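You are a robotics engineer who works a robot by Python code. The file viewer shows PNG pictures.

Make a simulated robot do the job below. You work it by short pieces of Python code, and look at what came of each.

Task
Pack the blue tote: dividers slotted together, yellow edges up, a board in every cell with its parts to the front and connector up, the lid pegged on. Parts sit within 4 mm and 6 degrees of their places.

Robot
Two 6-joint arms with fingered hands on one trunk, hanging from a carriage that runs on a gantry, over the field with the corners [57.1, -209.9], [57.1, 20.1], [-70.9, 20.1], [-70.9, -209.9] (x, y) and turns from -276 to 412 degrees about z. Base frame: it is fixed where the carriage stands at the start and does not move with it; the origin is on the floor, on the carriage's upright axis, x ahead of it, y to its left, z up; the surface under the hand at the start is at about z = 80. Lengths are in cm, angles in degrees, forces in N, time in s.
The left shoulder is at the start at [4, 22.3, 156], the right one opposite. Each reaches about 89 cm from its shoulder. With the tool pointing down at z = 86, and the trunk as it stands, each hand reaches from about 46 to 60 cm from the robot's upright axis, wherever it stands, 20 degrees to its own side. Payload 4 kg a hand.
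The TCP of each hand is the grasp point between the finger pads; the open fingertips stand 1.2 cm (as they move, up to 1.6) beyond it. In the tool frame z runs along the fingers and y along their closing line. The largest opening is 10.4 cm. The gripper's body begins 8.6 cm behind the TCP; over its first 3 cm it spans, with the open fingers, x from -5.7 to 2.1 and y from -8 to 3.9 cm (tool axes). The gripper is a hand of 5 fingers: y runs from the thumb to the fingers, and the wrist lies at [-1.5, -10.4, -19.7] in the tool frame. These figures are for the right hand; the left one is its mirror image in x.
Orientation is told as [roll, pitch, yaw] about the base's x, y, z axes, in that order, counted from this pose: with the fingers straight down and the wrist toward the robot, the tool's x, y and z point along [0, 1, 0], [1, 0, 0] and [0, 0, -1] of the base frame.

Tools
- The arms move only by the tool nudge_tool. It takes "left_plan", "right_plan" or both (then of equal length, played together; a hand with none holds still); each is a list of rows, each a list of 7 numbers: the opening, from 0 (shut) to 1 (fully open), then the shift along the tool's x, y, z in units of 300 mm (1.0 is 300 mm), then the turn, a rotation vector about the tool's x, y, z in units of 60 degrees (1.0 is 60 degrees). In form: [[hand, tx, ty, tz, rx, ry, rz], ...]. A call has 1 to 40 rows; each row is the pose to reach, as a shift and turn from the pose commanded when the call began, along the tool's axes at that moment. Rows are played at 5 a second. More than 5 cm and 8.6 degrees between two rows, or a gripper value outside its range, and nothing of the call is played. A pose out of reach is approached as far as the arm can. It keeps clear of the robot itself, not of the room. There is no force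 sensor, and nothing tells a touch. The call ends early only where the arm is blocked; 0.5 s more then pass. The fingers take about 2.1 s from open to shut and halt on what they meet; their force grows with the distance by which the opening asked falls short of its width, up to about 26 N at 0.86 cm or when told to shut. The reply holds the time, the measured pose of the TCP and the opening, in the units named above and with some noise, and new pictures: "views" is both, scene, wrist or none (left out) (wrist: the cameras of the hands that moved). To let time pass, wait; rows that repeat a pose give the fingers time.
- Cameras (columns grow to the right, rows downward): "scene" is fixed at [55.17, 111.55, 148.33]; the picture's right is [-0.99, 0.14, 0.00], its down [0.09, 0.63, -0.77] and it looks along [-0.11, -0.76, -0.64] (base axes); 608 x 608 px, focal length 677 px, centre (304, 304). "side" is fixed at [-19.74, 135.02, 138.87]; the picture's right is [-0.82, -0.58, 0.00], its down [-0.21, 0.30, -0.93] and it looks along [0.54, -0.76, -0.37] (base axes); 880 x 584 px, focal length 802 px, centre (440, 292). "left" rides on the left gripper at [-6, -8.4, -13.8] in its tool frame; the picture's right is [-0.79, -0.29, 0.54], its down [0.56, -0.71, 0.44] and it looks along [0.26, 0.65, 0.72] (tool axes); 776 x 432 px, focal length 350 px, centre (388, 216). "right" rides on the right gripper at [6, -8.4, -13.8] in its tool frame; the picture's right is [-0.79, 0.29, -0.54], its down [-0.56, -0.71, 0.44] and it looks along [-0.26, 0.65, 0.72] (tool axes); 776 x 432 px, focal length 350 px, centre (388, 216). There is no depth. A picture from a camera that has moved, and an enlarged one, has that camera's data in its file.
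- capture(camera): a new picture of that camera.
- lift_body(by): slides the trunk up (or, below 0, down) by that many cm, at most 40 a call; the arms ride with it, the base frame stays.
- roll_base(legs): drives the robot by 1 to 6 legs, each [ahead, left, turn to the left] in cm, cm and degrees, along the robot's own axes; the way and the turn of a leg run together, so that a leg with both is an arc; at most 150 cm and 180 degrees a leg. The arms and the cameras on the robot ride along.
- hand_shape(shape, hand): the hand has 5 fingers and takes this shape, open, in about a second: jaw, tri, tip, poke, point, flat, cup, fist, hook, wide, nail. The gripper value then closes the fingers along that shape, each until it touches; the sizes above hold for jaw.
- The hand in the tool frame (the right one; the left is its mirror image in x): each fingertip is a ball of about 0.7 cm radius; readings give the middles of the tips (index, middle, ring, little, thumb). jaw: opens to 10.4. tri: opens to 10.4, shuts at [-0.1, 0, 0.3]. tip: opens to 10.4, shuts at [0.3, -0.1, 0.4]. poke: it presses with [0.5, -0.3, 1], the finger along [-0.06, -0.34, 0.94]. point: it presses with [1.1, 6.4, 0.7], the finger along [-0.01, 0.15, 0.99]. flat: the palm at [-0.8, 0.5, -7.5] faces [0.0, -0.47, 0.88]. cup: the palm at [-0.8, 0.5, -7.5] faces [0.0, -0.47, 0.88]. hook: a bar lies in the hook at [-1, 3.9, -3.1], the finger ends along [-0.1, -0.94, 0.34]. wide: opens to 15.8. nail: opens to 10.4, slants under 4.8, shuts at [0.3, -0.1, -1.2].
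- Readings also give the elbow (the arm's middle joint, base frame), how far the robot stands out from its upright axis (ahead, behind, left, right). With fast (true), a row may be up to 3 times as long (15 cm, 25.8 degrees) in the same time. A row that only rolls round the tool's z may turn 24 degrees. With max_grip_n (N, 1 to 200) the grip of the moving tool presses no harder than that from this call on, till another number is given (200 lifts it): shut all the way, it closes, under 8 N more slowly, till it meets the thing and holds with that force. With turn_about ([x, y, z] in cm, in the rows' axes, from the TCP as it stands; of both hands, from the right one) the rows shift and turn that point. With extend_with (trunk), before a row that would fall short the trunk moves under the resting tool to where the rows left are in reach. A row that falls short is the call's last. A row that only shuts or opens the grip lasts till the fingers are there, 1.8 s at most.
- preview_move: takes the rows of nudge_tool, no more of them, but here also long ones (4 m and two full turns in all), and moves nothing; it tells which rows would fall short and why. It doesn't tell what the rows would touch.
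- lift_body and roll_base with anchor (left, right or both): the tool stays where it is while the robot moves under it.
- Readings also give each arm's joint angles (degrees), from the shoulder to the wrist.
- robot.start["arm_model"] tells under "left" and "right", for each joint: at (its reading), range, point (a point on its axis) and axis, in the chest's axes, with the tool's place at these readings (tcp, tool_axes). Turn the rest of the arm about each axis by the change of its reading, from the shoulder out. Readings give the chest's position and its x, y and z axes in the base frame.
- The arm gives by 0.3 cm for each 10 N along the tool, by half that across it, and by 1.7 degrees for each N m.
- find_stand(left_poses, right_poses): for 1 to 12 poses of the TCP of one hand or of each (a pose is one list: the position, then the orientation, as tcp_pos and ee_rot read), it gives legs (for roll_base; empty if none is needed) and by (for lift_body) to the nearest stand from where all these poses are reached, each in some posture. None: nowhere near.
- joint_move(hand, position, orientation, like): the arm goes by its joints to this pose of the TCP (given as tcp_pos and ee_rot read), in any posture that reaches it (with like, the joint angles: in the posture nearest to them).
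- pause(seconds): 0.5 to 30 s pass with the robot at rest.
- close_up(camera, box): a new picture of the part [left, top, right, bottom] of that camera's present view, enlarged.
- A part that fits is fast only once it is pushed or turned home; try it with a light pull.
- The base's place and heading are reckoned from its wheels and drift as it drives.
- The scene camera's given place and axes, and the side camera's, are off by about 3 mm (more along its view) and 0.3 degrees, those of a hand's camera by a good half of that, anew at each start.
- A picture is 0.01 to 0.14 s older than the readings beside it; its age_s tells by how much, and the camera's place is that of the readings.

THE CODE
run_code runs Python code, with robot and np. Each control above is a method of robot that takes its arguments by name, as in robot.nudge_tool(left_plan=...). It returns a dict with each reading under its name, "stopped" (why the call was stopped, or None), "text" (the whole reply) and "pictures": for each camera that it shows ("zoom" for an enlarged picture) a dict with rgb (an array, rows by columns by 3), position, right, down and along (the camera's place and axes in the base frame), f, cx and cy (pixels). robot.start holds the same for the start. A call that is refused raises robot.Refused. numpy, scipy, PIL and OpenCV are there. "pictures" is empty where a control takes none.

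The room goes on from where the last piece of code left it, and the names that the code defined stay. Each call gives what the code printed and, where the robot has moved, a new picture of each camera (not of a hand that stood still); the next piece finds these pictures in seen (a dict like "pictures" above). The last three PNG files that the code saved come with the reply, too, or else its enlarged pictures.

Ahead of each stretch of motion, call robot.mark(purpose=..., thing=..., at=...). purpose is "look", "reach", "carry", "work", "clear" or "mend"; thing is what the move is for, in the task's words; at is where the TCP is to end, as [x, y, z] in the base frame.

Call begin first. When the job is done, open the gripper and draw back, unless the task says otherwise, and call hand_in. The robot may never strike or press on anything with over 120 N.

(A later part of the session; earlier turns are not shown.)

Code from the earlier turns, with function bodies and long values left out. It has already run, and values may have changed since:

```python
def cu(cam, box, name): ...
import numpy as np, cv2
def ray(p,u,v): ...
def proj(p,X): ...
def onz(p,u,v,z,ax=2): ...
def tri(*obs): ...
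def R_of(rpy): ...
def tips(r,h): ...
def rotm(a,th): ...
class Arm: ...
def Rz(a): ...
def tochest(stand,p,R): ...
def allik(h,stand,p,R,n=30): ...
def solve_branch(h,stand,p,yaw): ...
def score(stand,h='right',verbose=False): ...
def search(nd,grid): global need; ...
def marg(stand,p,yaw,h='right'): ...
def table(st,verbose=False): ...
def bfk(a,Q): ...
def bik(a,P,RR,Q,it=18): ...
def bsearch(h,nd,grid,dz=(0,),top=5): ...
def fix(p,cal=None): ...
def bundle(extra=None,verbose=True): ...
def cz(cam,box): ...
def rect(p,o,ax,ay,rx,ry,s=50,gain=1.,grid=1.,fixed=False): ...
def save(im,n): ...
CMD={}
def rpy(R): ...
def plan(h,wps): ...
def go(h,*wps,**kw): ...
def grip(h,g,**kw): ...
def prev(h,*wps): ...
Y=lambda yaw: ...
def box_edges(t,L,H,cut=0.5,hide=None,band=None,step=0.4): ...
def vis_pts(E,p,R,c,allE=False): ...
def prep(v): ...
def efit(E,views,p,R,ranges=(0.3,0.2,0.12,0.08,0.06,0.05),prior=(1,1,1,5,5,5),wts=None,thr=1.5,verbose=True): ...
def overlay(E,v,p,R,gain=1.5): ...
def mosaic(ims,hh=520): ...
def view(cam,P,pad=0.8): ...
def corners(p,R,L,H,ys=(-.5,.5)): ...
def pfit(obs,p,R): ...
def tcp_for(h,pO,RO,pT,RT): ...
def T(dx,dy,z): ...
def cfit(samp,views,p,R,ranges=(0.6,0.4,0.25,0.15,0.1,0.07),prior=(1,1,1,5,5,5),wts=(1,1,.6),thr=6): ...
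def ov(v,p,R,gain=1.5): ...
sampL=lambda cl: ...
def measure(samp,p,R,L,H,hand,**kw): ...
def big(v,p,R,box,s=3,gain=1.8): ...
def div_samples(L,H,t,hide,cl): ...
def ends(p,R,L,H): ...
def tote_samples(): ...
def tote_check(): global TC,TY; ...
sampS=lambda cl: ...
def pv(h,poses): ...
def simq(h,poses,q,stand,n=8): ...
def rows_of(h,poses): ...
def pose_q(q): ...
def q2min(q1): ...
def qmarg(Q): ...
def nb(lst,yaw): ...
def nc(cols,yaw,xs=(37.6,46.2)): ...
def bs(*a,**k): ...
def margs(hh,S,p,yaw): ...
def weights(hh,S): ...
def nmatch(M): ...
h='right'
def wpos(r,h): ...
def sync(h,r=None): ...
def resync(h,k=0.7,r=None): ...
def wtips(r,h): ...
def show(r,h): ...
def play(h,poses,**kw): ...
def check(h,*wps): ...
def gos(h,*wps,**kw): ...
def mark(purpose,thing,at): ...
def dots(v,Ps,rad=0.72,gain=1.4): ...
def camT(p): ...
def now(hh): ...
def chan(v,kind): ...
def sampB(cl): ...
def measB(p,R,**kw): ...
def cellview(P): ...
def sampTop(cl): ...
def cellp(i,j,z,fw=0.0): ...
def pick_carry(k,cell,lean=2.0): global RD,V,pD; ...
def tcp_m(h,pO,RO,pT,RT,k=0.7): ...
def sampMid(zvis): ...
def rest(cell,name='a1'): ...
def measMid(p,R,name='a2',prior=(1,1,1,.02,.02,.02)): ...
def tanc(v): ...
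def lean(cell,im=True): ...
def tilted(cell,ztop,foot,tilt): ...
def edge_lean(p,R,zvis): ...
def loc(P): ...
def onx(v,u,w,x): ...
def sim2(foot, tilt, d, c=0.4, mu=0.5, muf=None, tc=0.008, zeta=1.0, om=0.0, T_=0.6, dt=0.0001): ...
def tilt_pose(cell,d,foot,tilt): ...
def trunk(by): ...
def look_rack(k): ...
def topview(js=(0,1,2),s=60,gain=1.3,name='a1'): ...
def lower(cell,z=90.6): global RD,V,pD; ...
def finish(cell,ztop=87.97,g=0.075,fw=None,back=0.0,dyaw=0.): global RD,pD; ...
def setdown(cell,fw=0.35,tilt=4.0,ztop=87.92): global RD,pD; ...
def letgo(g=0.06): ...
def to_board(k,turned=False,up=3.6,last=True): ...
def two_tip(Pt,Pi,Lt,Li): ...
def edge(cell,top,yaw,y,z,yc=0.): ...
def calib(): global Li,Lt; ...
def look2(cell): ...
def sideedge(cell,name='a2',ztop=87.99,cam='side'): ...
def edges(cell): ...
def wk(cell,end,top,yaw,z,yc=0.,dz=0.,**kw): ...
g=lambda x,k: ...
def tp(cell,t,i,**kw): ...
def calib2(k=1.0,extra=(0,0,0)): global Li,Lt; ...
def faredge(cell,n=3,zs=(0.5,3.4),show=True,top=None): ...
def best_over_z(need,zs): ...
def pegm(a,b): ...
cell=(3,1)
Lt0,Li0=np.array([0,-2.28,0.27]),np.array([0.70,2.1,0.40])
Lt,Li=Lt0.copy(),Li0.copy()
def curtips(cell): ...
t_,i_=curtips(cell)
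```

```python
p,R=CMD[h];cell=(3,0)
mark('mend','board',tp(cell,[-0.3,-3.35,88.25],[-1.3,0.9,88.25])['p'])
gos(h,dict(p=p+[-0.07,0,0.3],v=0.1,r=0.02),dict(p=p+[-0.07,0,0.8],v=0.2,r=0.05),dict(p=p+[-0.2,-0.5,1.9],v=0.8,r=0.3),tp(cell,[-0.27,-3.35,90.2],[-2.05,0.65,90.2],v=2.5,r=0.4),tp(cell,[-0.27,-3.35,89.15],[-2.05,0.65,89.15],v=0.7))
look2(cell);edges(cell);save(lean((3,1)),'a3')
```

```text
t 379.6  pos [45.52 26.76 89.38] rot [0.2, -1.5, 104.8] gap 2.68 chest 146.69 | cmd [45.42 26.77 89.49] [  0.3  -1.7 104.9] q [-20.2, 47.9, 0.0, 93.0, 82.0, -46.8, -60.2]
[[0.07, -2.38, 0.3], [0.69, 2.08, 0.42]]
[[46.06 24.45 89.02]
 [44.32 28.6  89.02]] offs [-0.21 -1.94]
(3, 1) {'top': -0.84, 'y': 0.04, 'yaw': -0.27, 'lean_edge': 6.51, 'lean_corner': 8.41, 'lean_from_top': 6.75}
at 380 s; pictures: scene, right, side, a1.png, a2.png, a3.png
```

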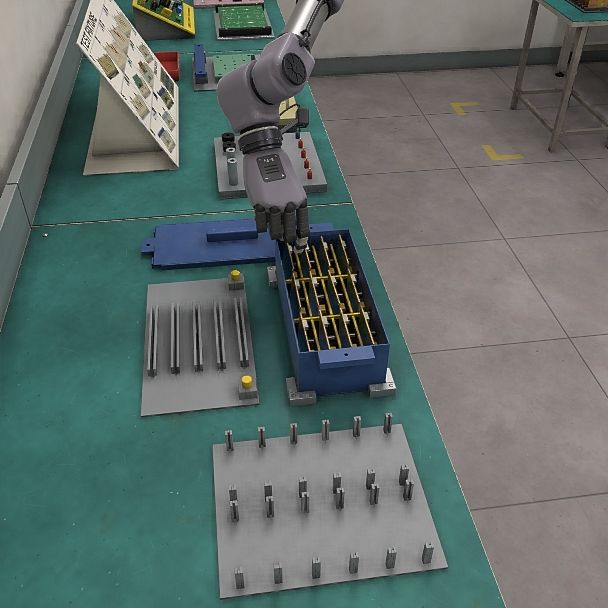

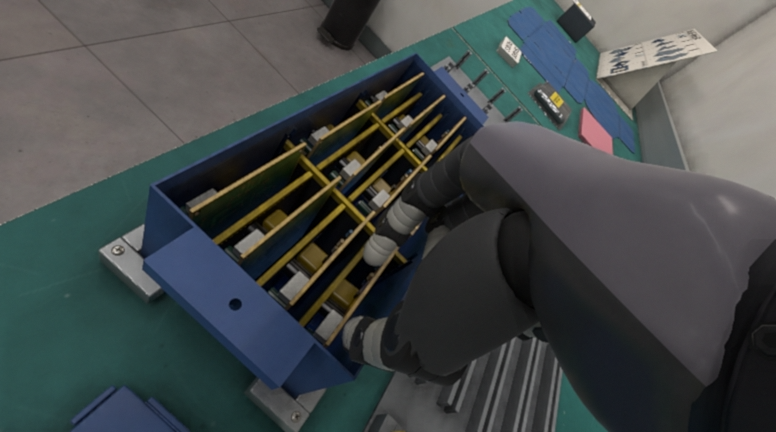

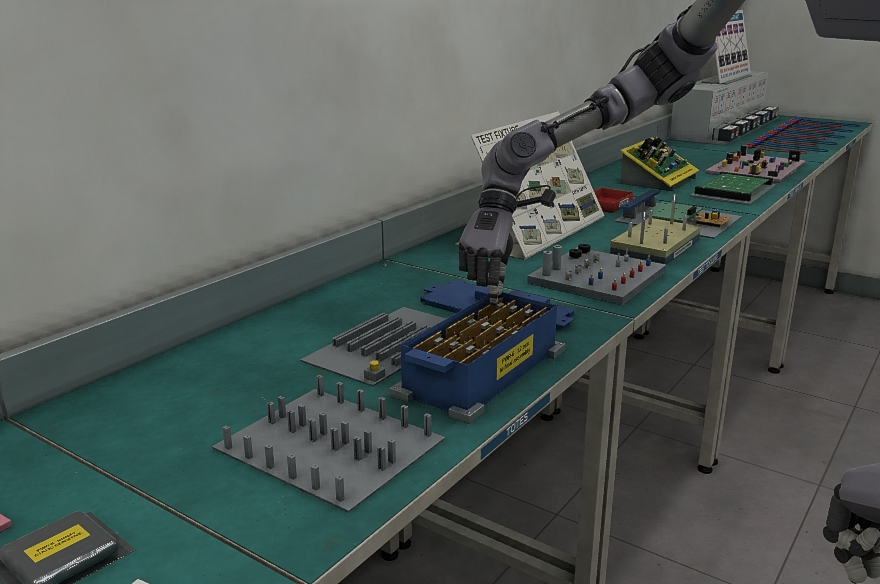

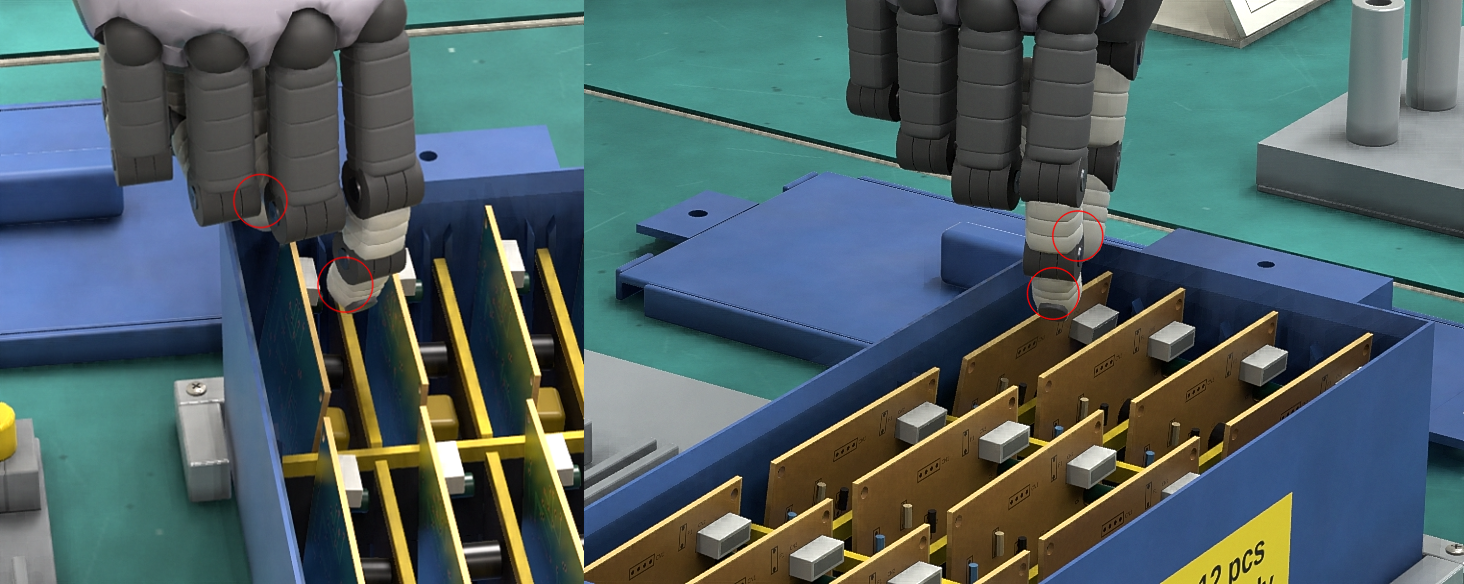

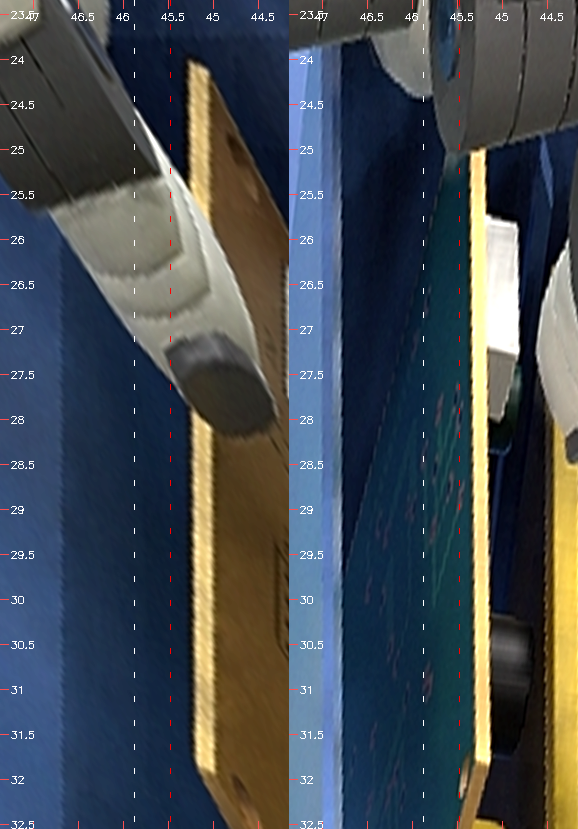

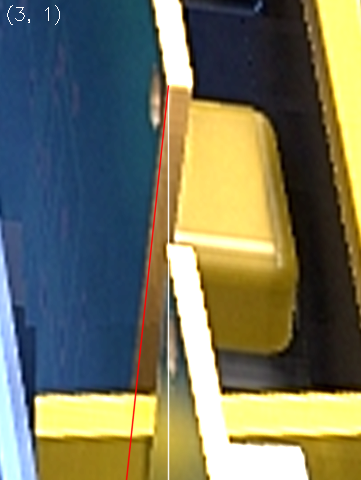

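```python
gos(h,tp(cell,[-0.22,-3.35,88.2],[-2.0,0.67,88.22],v=0.4,r=0.05),tp(cell,[-0.22,-3.35,88.2],[-1.27,0.95,88.22],v=0.15))
look2(cell);edges(cell);_=tote_check()
```

```text
t 381.5  pos [45.96 27.   88.52] rot [0.5, -1.9, 94.8] gap 2.68 chest 146.69 | cmd [45.86 26.86 88.55] [ 0.3 -1.9 94.6] q [-21.8, 45.7, 0.0, 93.5, 75.5, -40.5, -49.5]
[[0.07, -2.38, 0.3], [0.69, 2.08, 0.42]]
[[46.09 24.63 88.14]
 [45.09 29.03 88.18]] offs [-0.18 -1.17]
tote shift [-0.05  0.03  0.16] n 13 rms px 0.12
at 381 s; pictures: scene, right, side, a1.png, a2.png
```

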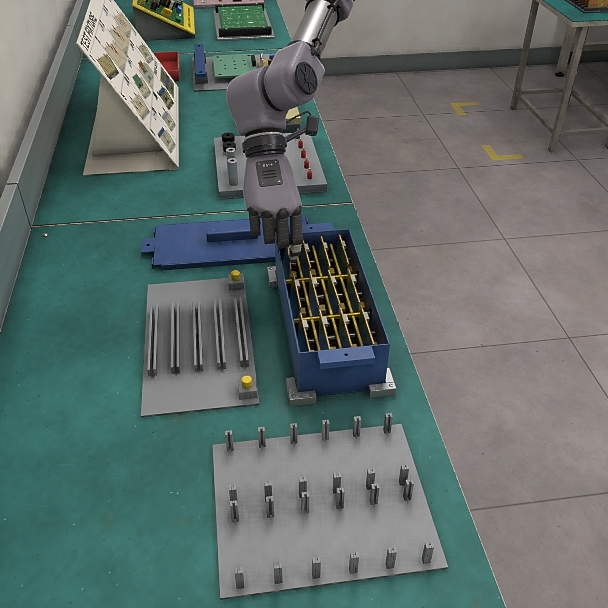

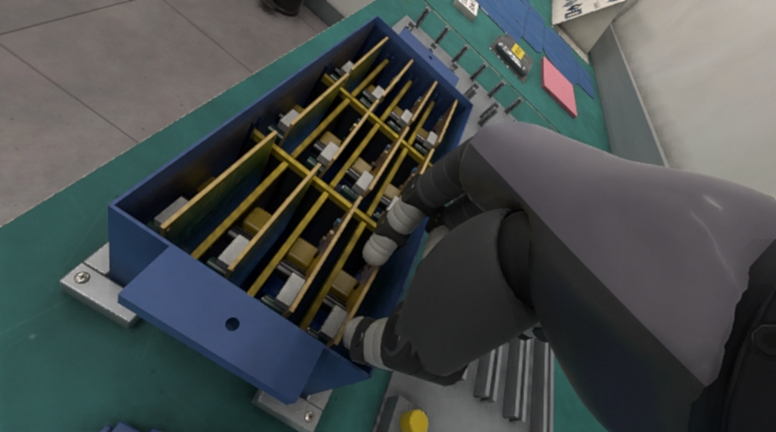

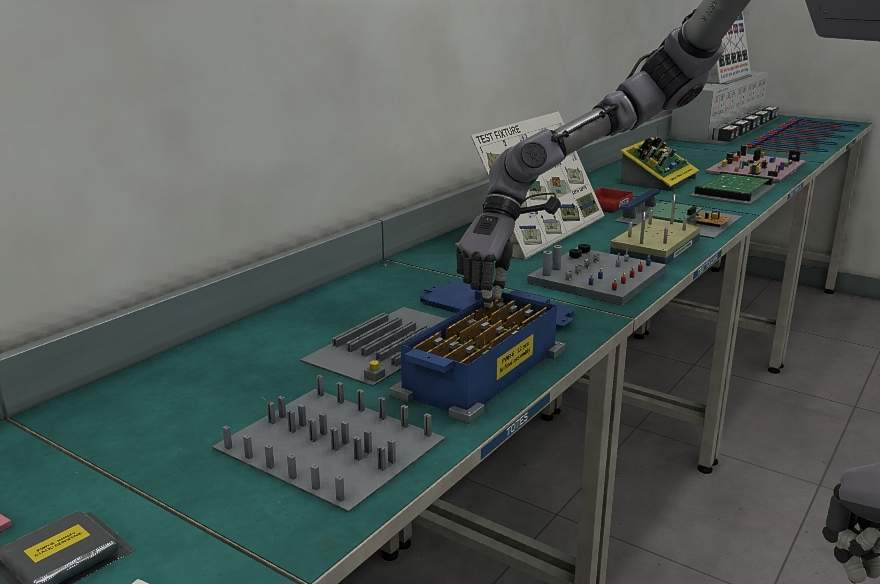

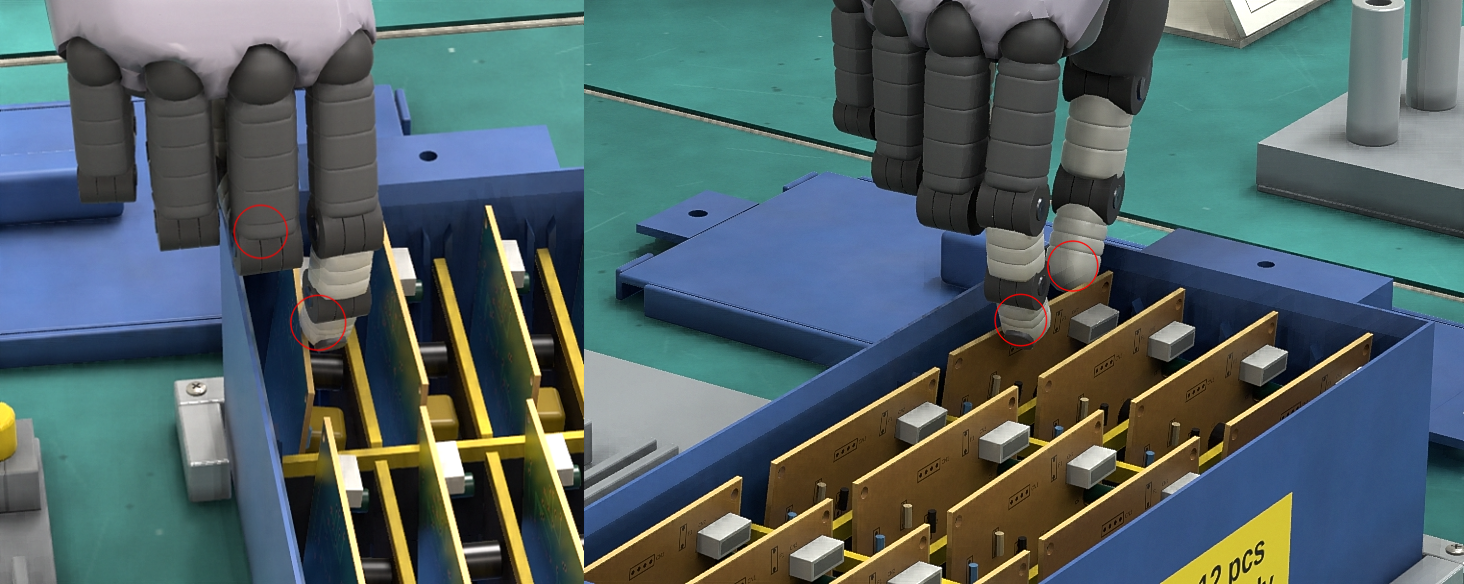

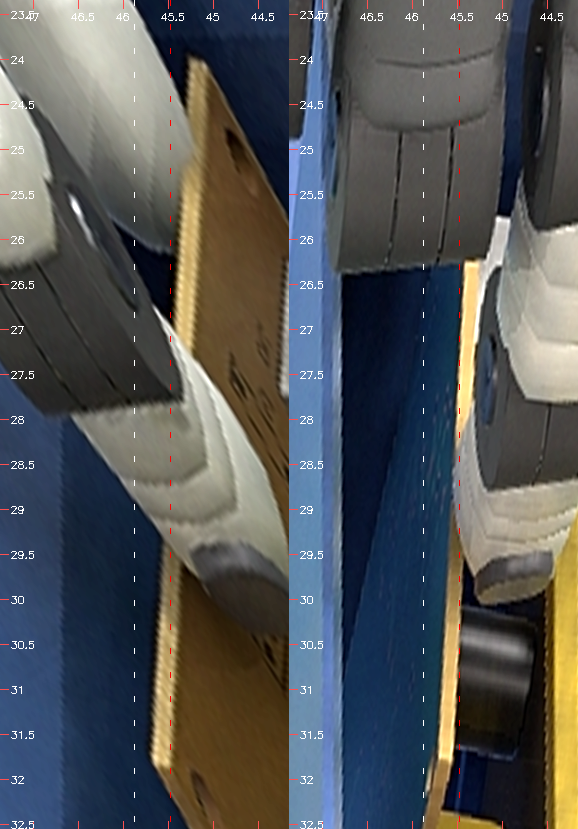

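```python
t_,i_=curtips(cell);i_=i_+[0.16,0.03,0]
gos(h,tp(cell,t_+[0.01,0,0],i_,v=0.1),tp(cell,t_+[0.1,0,0.65],i_+[-0.1,0,0.65],v=0.2,r=0.05),tp(cell,t_+[0.1,0,1.15],i_+[-0.1,0,1.1],v=0.5,r=0.1),tp(cell,[-1.1,-3.4,89.35],[-0.06,0.92,89.15],v=0.6,r=0.1),tp(cell,[-1.1,-3.4,89.2],[-0.06,0.92,88.92],v=0.3))
look2(cell);edges(cell)
```

```text
t 384.1  pos [46.07 26.71 89.34] rot [-0.2, 1.6, 67.6] gap 2.73 chest 146.69 | cmd [46.04 26.66 89.39] [-0.3  1.9 67.4] q [-26.4, 38.9, 0.0, 100.5, 35.8, -36.7, 0.5]
[[0.07, -2.23, 0.33], [0.69, 2.08, 0.42]]
[[45.15 24.67 89.07]
 [46.22 28.88 88.86]] offs [-1.1  -0.04]
at 384 s; pictures: scene, right, side, a1.png, a2.png
```

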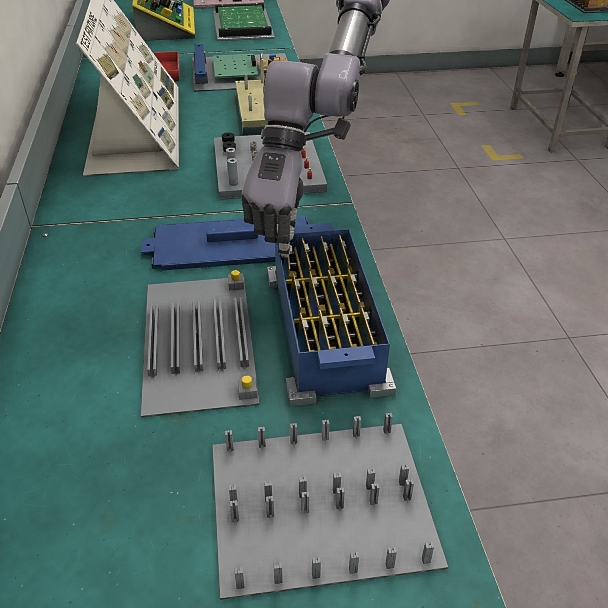

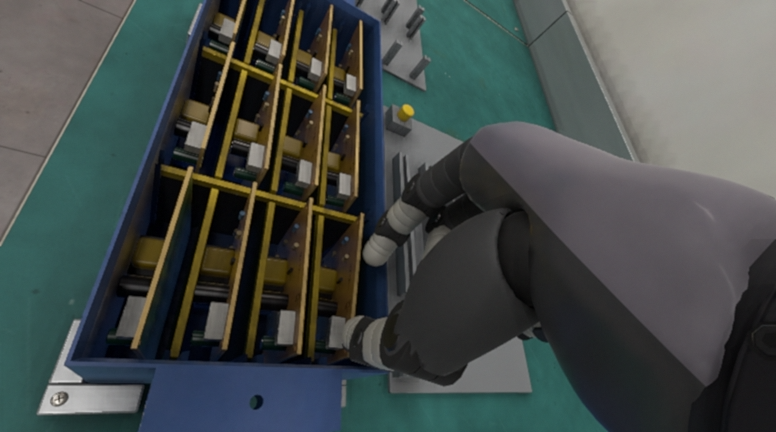

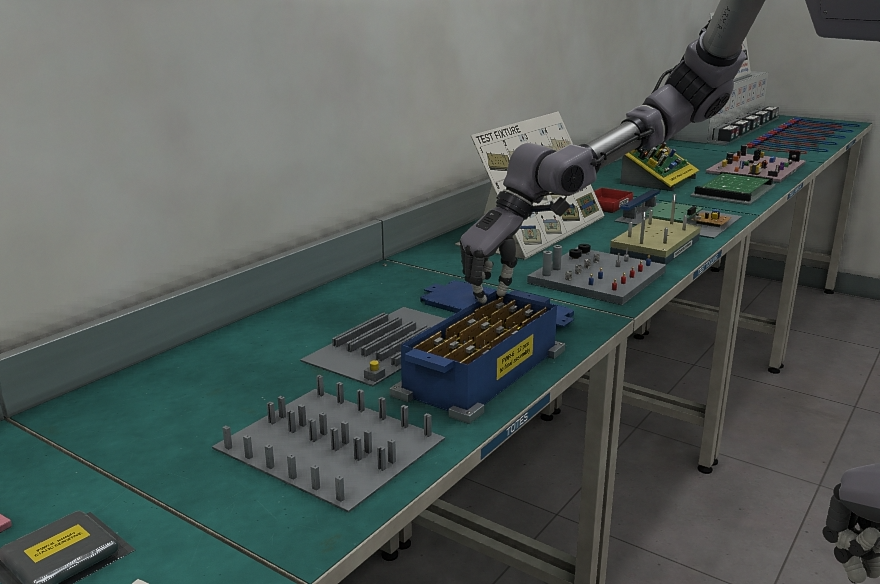

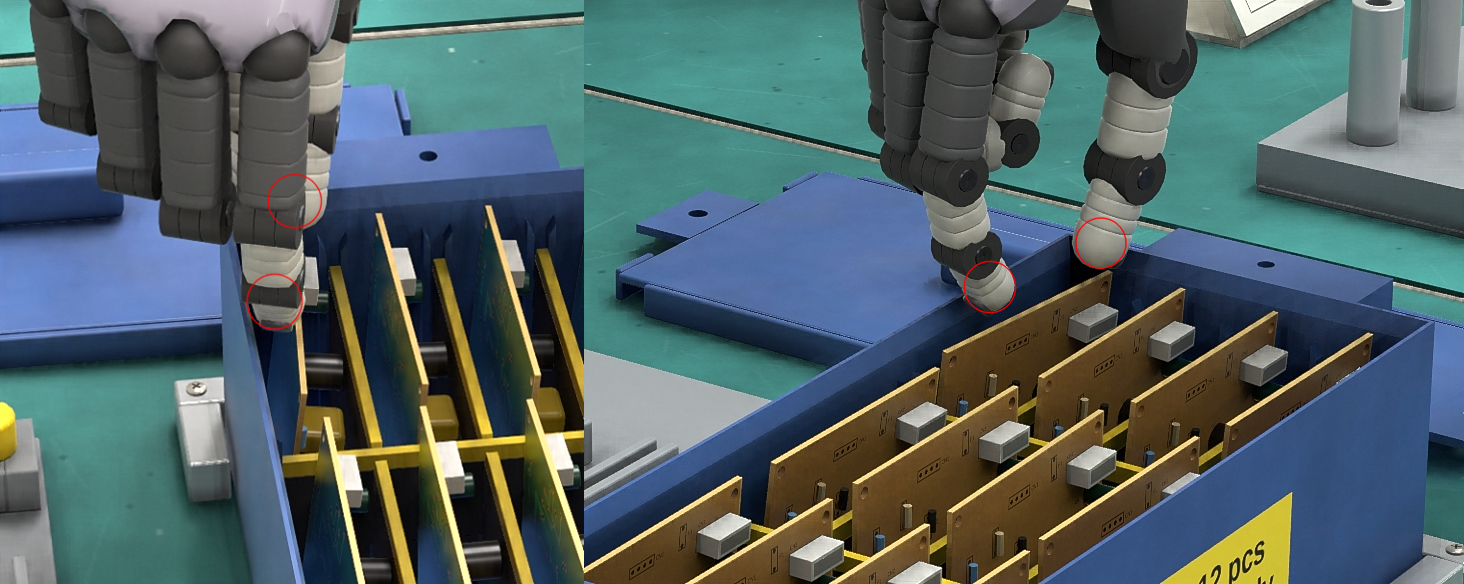

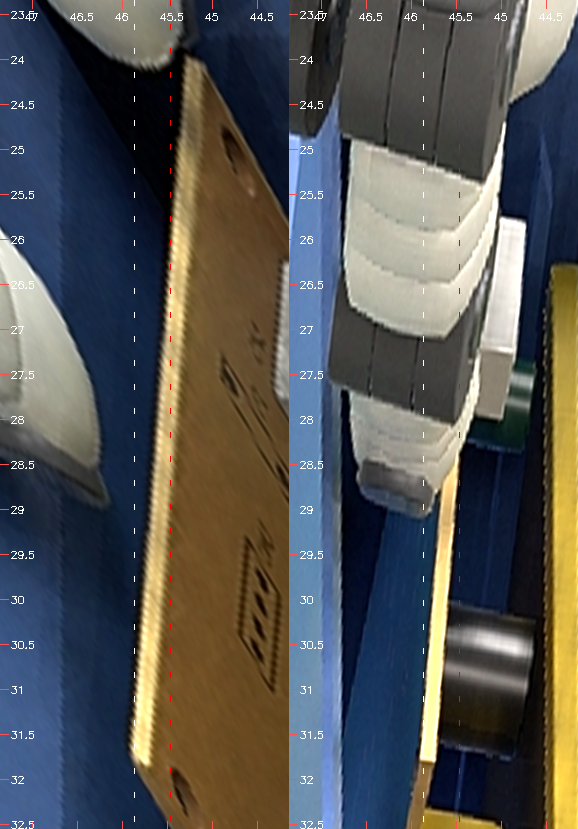

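```python
gos(h,tp(cell,[-1.05,-3.38,88.9],[-0.05,0.93,88.62],v=0.25,r=0.03),tp(cell,[-1.05,-3.38,88.6],[-0.07,0.93,88.3],v=0.2,r=0.02),tp(cell,[-0.58,-3.38,88.63],[-0.11,1.02,88.33],v=0.11))
look2(cell);edges(cell);_=tote_check()
```

```text
t 385.8  pos [46.29 26.91 88.86] rot [-0.6, 2.2, 74.8] gap 3.15 chest 146.68 | cmd [46.27 26.77 88.81] [-0.3  2.2 74.8] q [-24.7, 40.2, 0.0, 98.9, 44.6, -37.9, -12.1]
[[0.0, -2.29, 0.2], [0.69, 2.08, 0.42]]
[[45.69 24.69 88.75]
 [46.17 29.08 88.35]] offs [-0.57 -0.09]
tote shift [-0.06  0.04  0.17] n 12 rms px 0.14
at 386 s; pictures: scene, right, side, a1.png, a2.png
```

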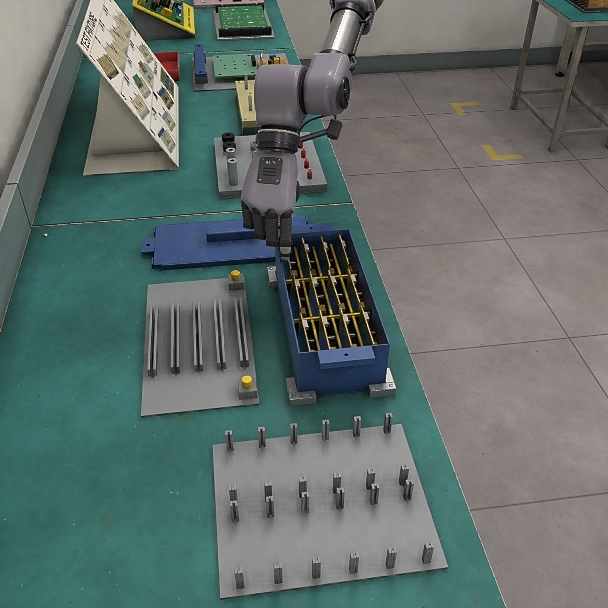

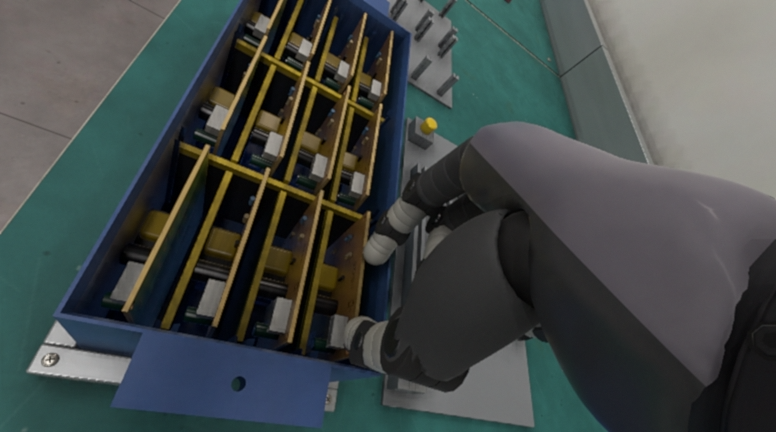

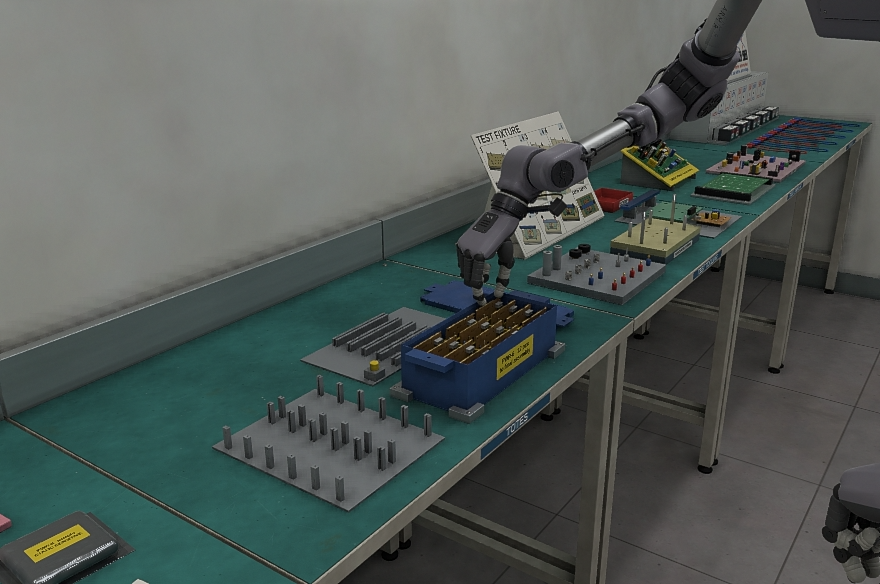

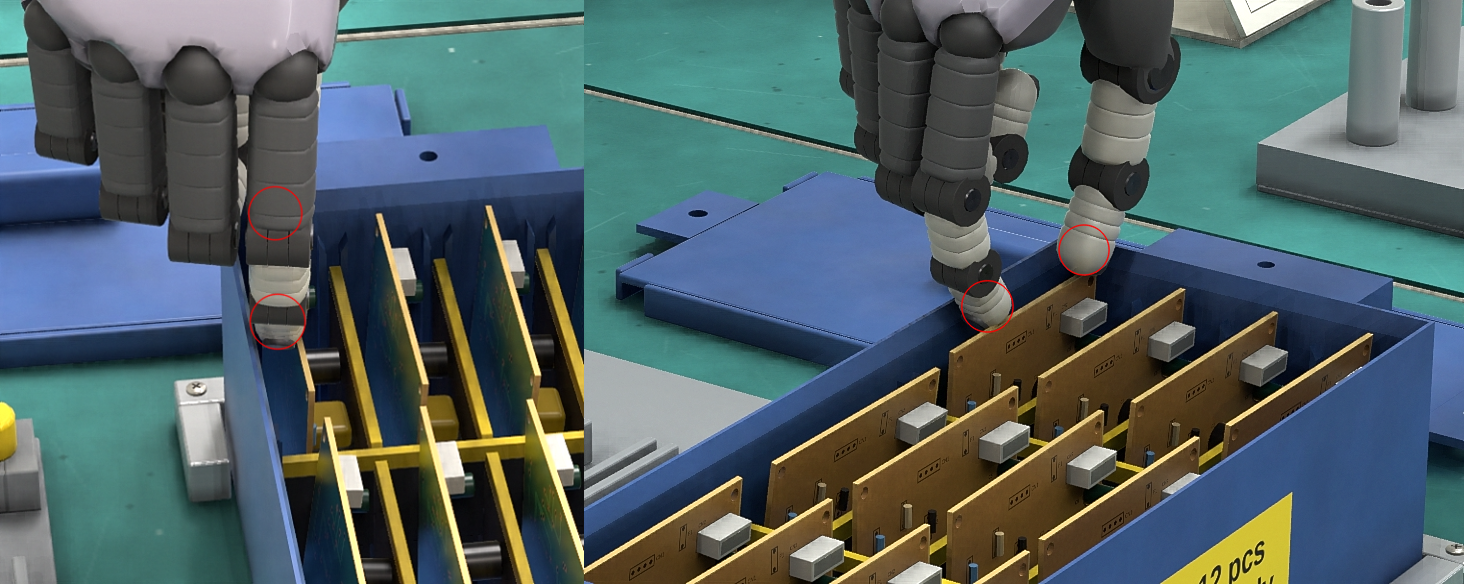

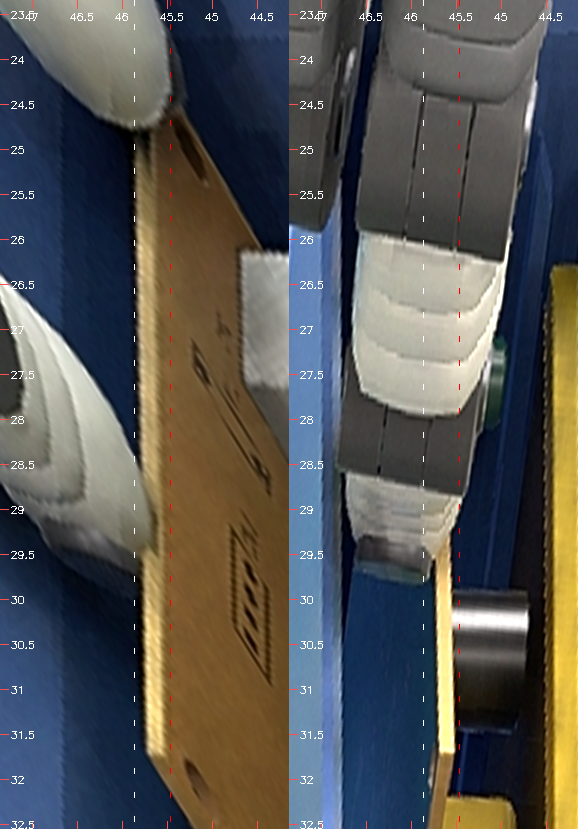

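```python
def nearedge(cell,yn,n=2):
    P=cellp(*cell,88.0,0.5);Q0=np.array([P[0],yn,88.0])
    vs=[view('scene',[Q0+[0.1,0,-1.0]],1.5) for _ in range(n)];v=dict(vs[0]);v['rgb']=np.mean([x['rgb'].astype(np.float32) for x in vs],0)
    I=rect(v,[0,yn,0],[1,0,0],[0,0,1],(P[0]+0.9,P[0]-0.9),(88.4,85.4),s=230,gain=2.2,grid=0.5)
    cv2.putText(I,str(cell),(5,45),0,0.6,(255,255,255),1);return I
save(np.hstack([nearedge((3,0),31.72),nearedge((3,1),40.62),nearedge((0,0),31.75)]),'a1')
```

```text
at 386 s; pictures: a1.png
```

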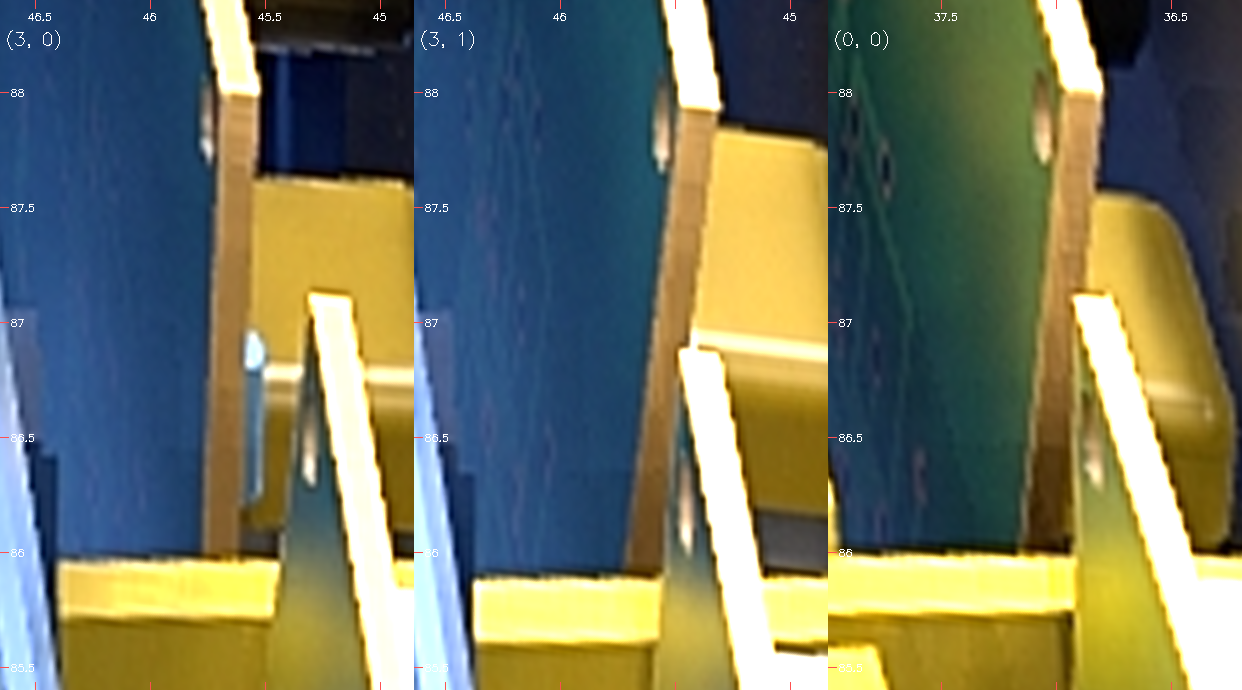

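```python
p,R=CMD[h];cell=(3,1)
mark('mend','board',tp(cell,[-0.32,-3.38,88.63],[-0.05,1.02,88.33])['p'])
gos(h,dict(p=p+[0.05,0,0.3],v=0.12,r=0.02),dict(p=p+[0.08,0,0.8],v=0.2,r=0.05),dict(p=p+[0,0.5,1.7],v=0.8,r=0.3),tp(cell,[-0.87,-3.42,90.1],[-0.06,0.93,89.9],v=2.5,r=0.4),tp(cell,[-0.87,-3.42,89.2],[-0.06,0.93,88.92],v=0.6))
look2(cell);edges(cell)
```

```text
t 388.8  pos [46.34 35.56 89.19] rot [-0.1, 2.1, 70.5] gap 2.83 chest 146.69 | cmd [46.13 35.51 89.39] [-0.3  1.9 70.4] q [-10.1, 27.4, 0.0, 94.2, 32.7, -49.1, -10.2]
[[-0.01, -2.27, 0.22], [0.69, 2.08, 0.42]]
[[45.59 33.41 89.05]
 [46.38 37.73 88.69]] offs [-0.65  0.14]
at 389 s; pictures: scene, right, side, a1.png, a2.png
```

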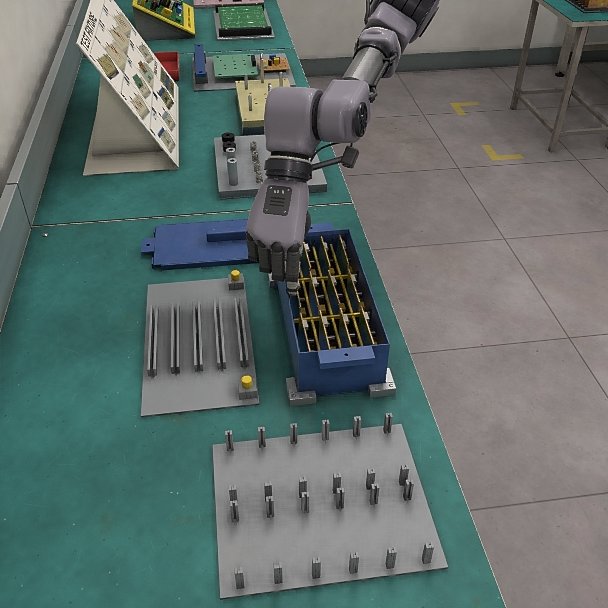

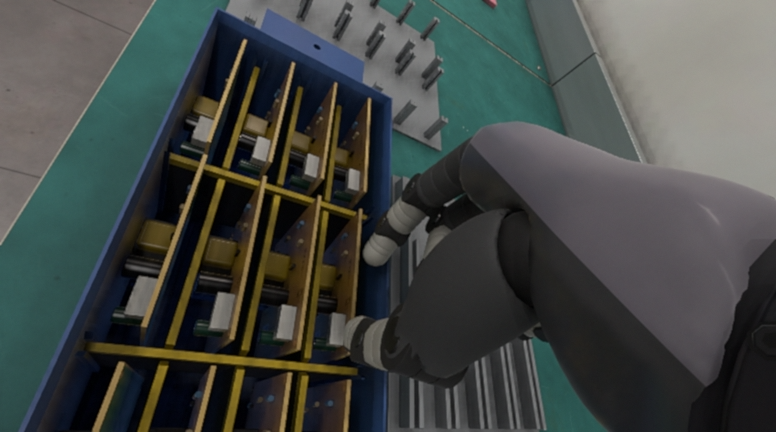

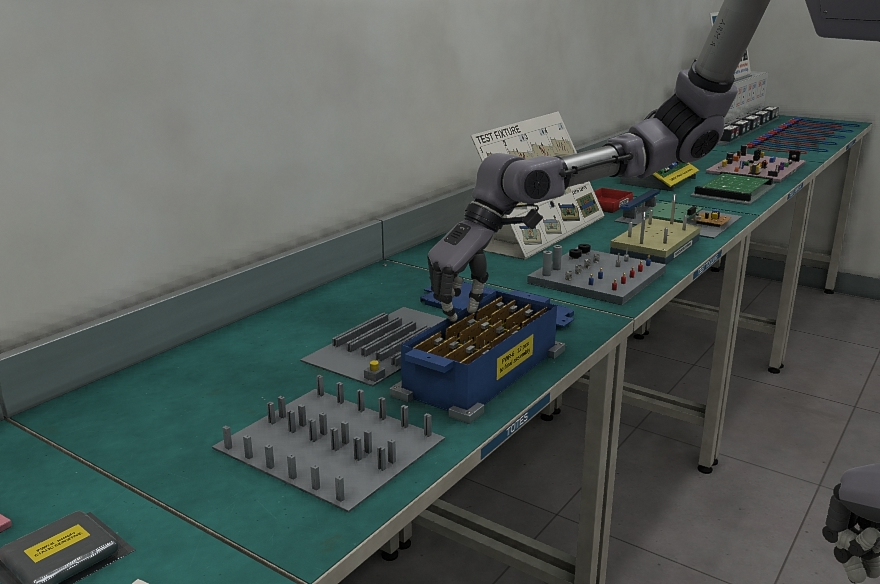

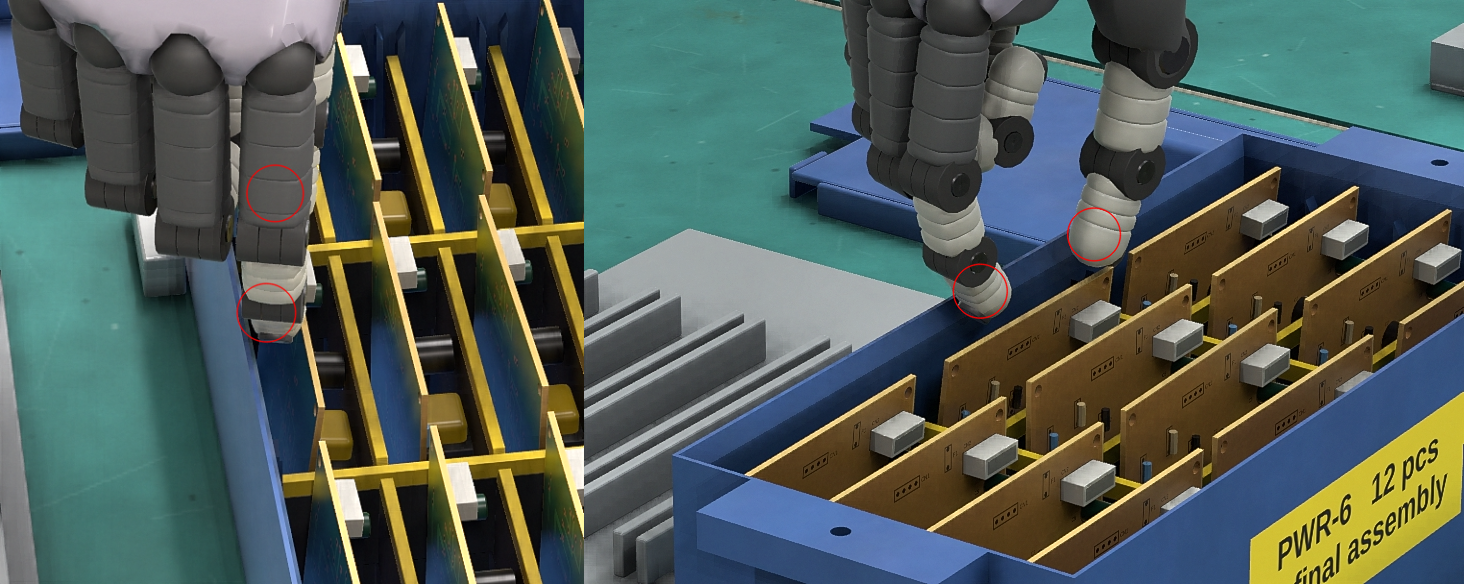

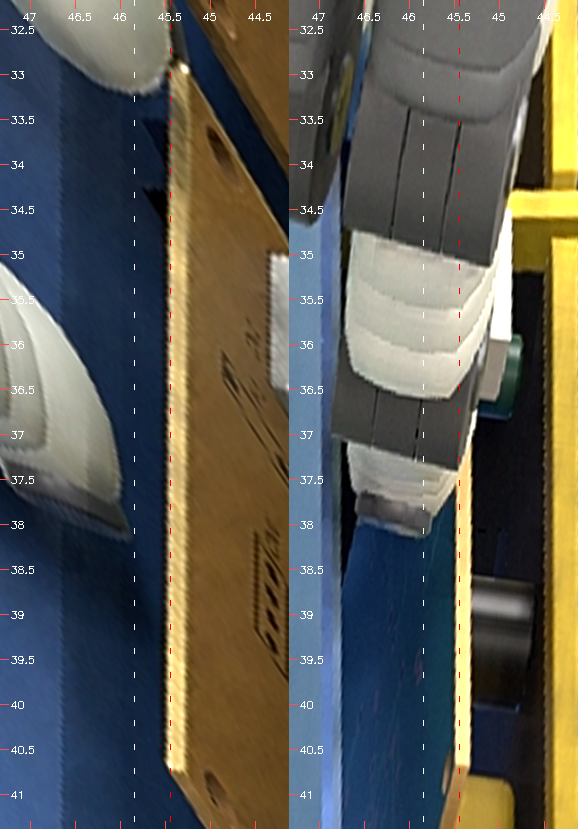

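```python
import inspect
print(curtips(cell));look2(cell);edges(cell)
```

```text
(array([-0.87, -3.42, 89.2 ]), array([-0.06,  0.93, 88.92]))
[[-0.01, -2.27, 0.22], [0.69, 2.08, 0.42]]
[[45.59 33.41 89.05]
 [46.38 37.73 88.69]] offs [-0.65  0.14]
at 389 s; pictures: a1.png, a2.png
```

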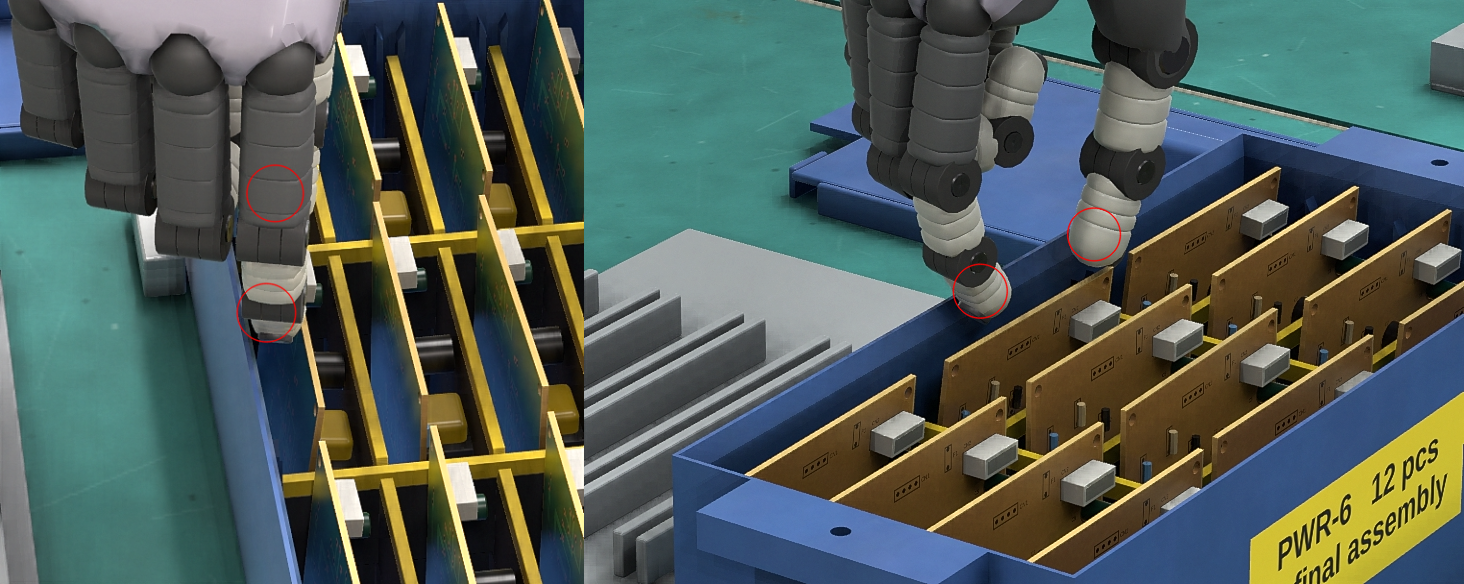

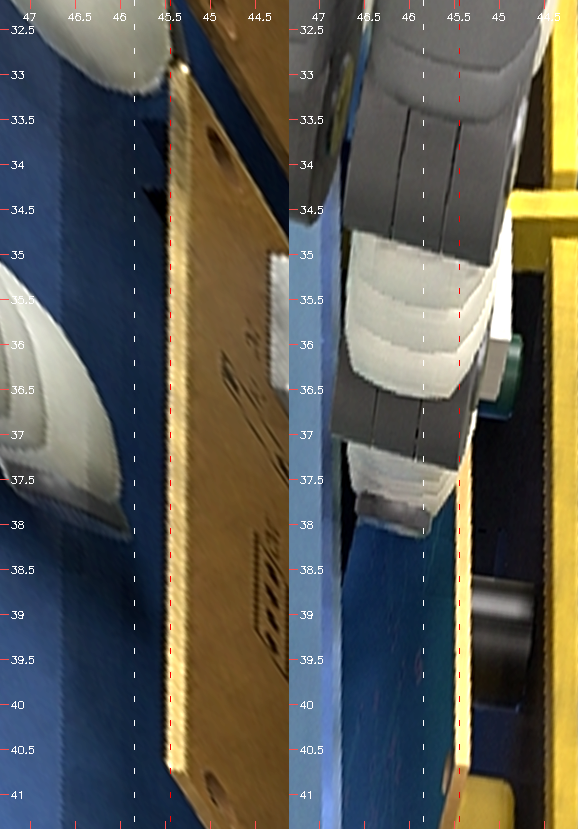

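```python
w=tp(cell,[-0.38,-3.4,88.63],[-0.07,1.02,88.33],v=0.11)
mark('mend','board',w['p'])
gos(h,tp(cell,[-0.85,-3.4,88.9],[-0.05,0.93,88.62],v=0.25,r=0.03),tp(cell,[-0.85,-3.4,88.6],[-0.06,0.93,88.3],v=0.2,r=0.02),w); look2(cell);edges(cell)
```

```text
t 390.6  pos [46.58 35.73 88.94] rot [-0.5, 2.5, 77.0] gap 2.95 chest 146.69 | cmd [46.37 35.6  88.81] [-0.3  2.2 76.9] q [-8.5, 28.6, 0.0, 92.5, 38.8, -50.4, -19.4]
[[-0.01, -2.27, 0.22], [0.69, 2.08, 0.42]]
[[46.08 33.51 88.82]
 [46.37 37.89 88.42]] offs [-0.16  0.14]
at 391 s; pictures: scene, right, side, a1.png, a2.png
```

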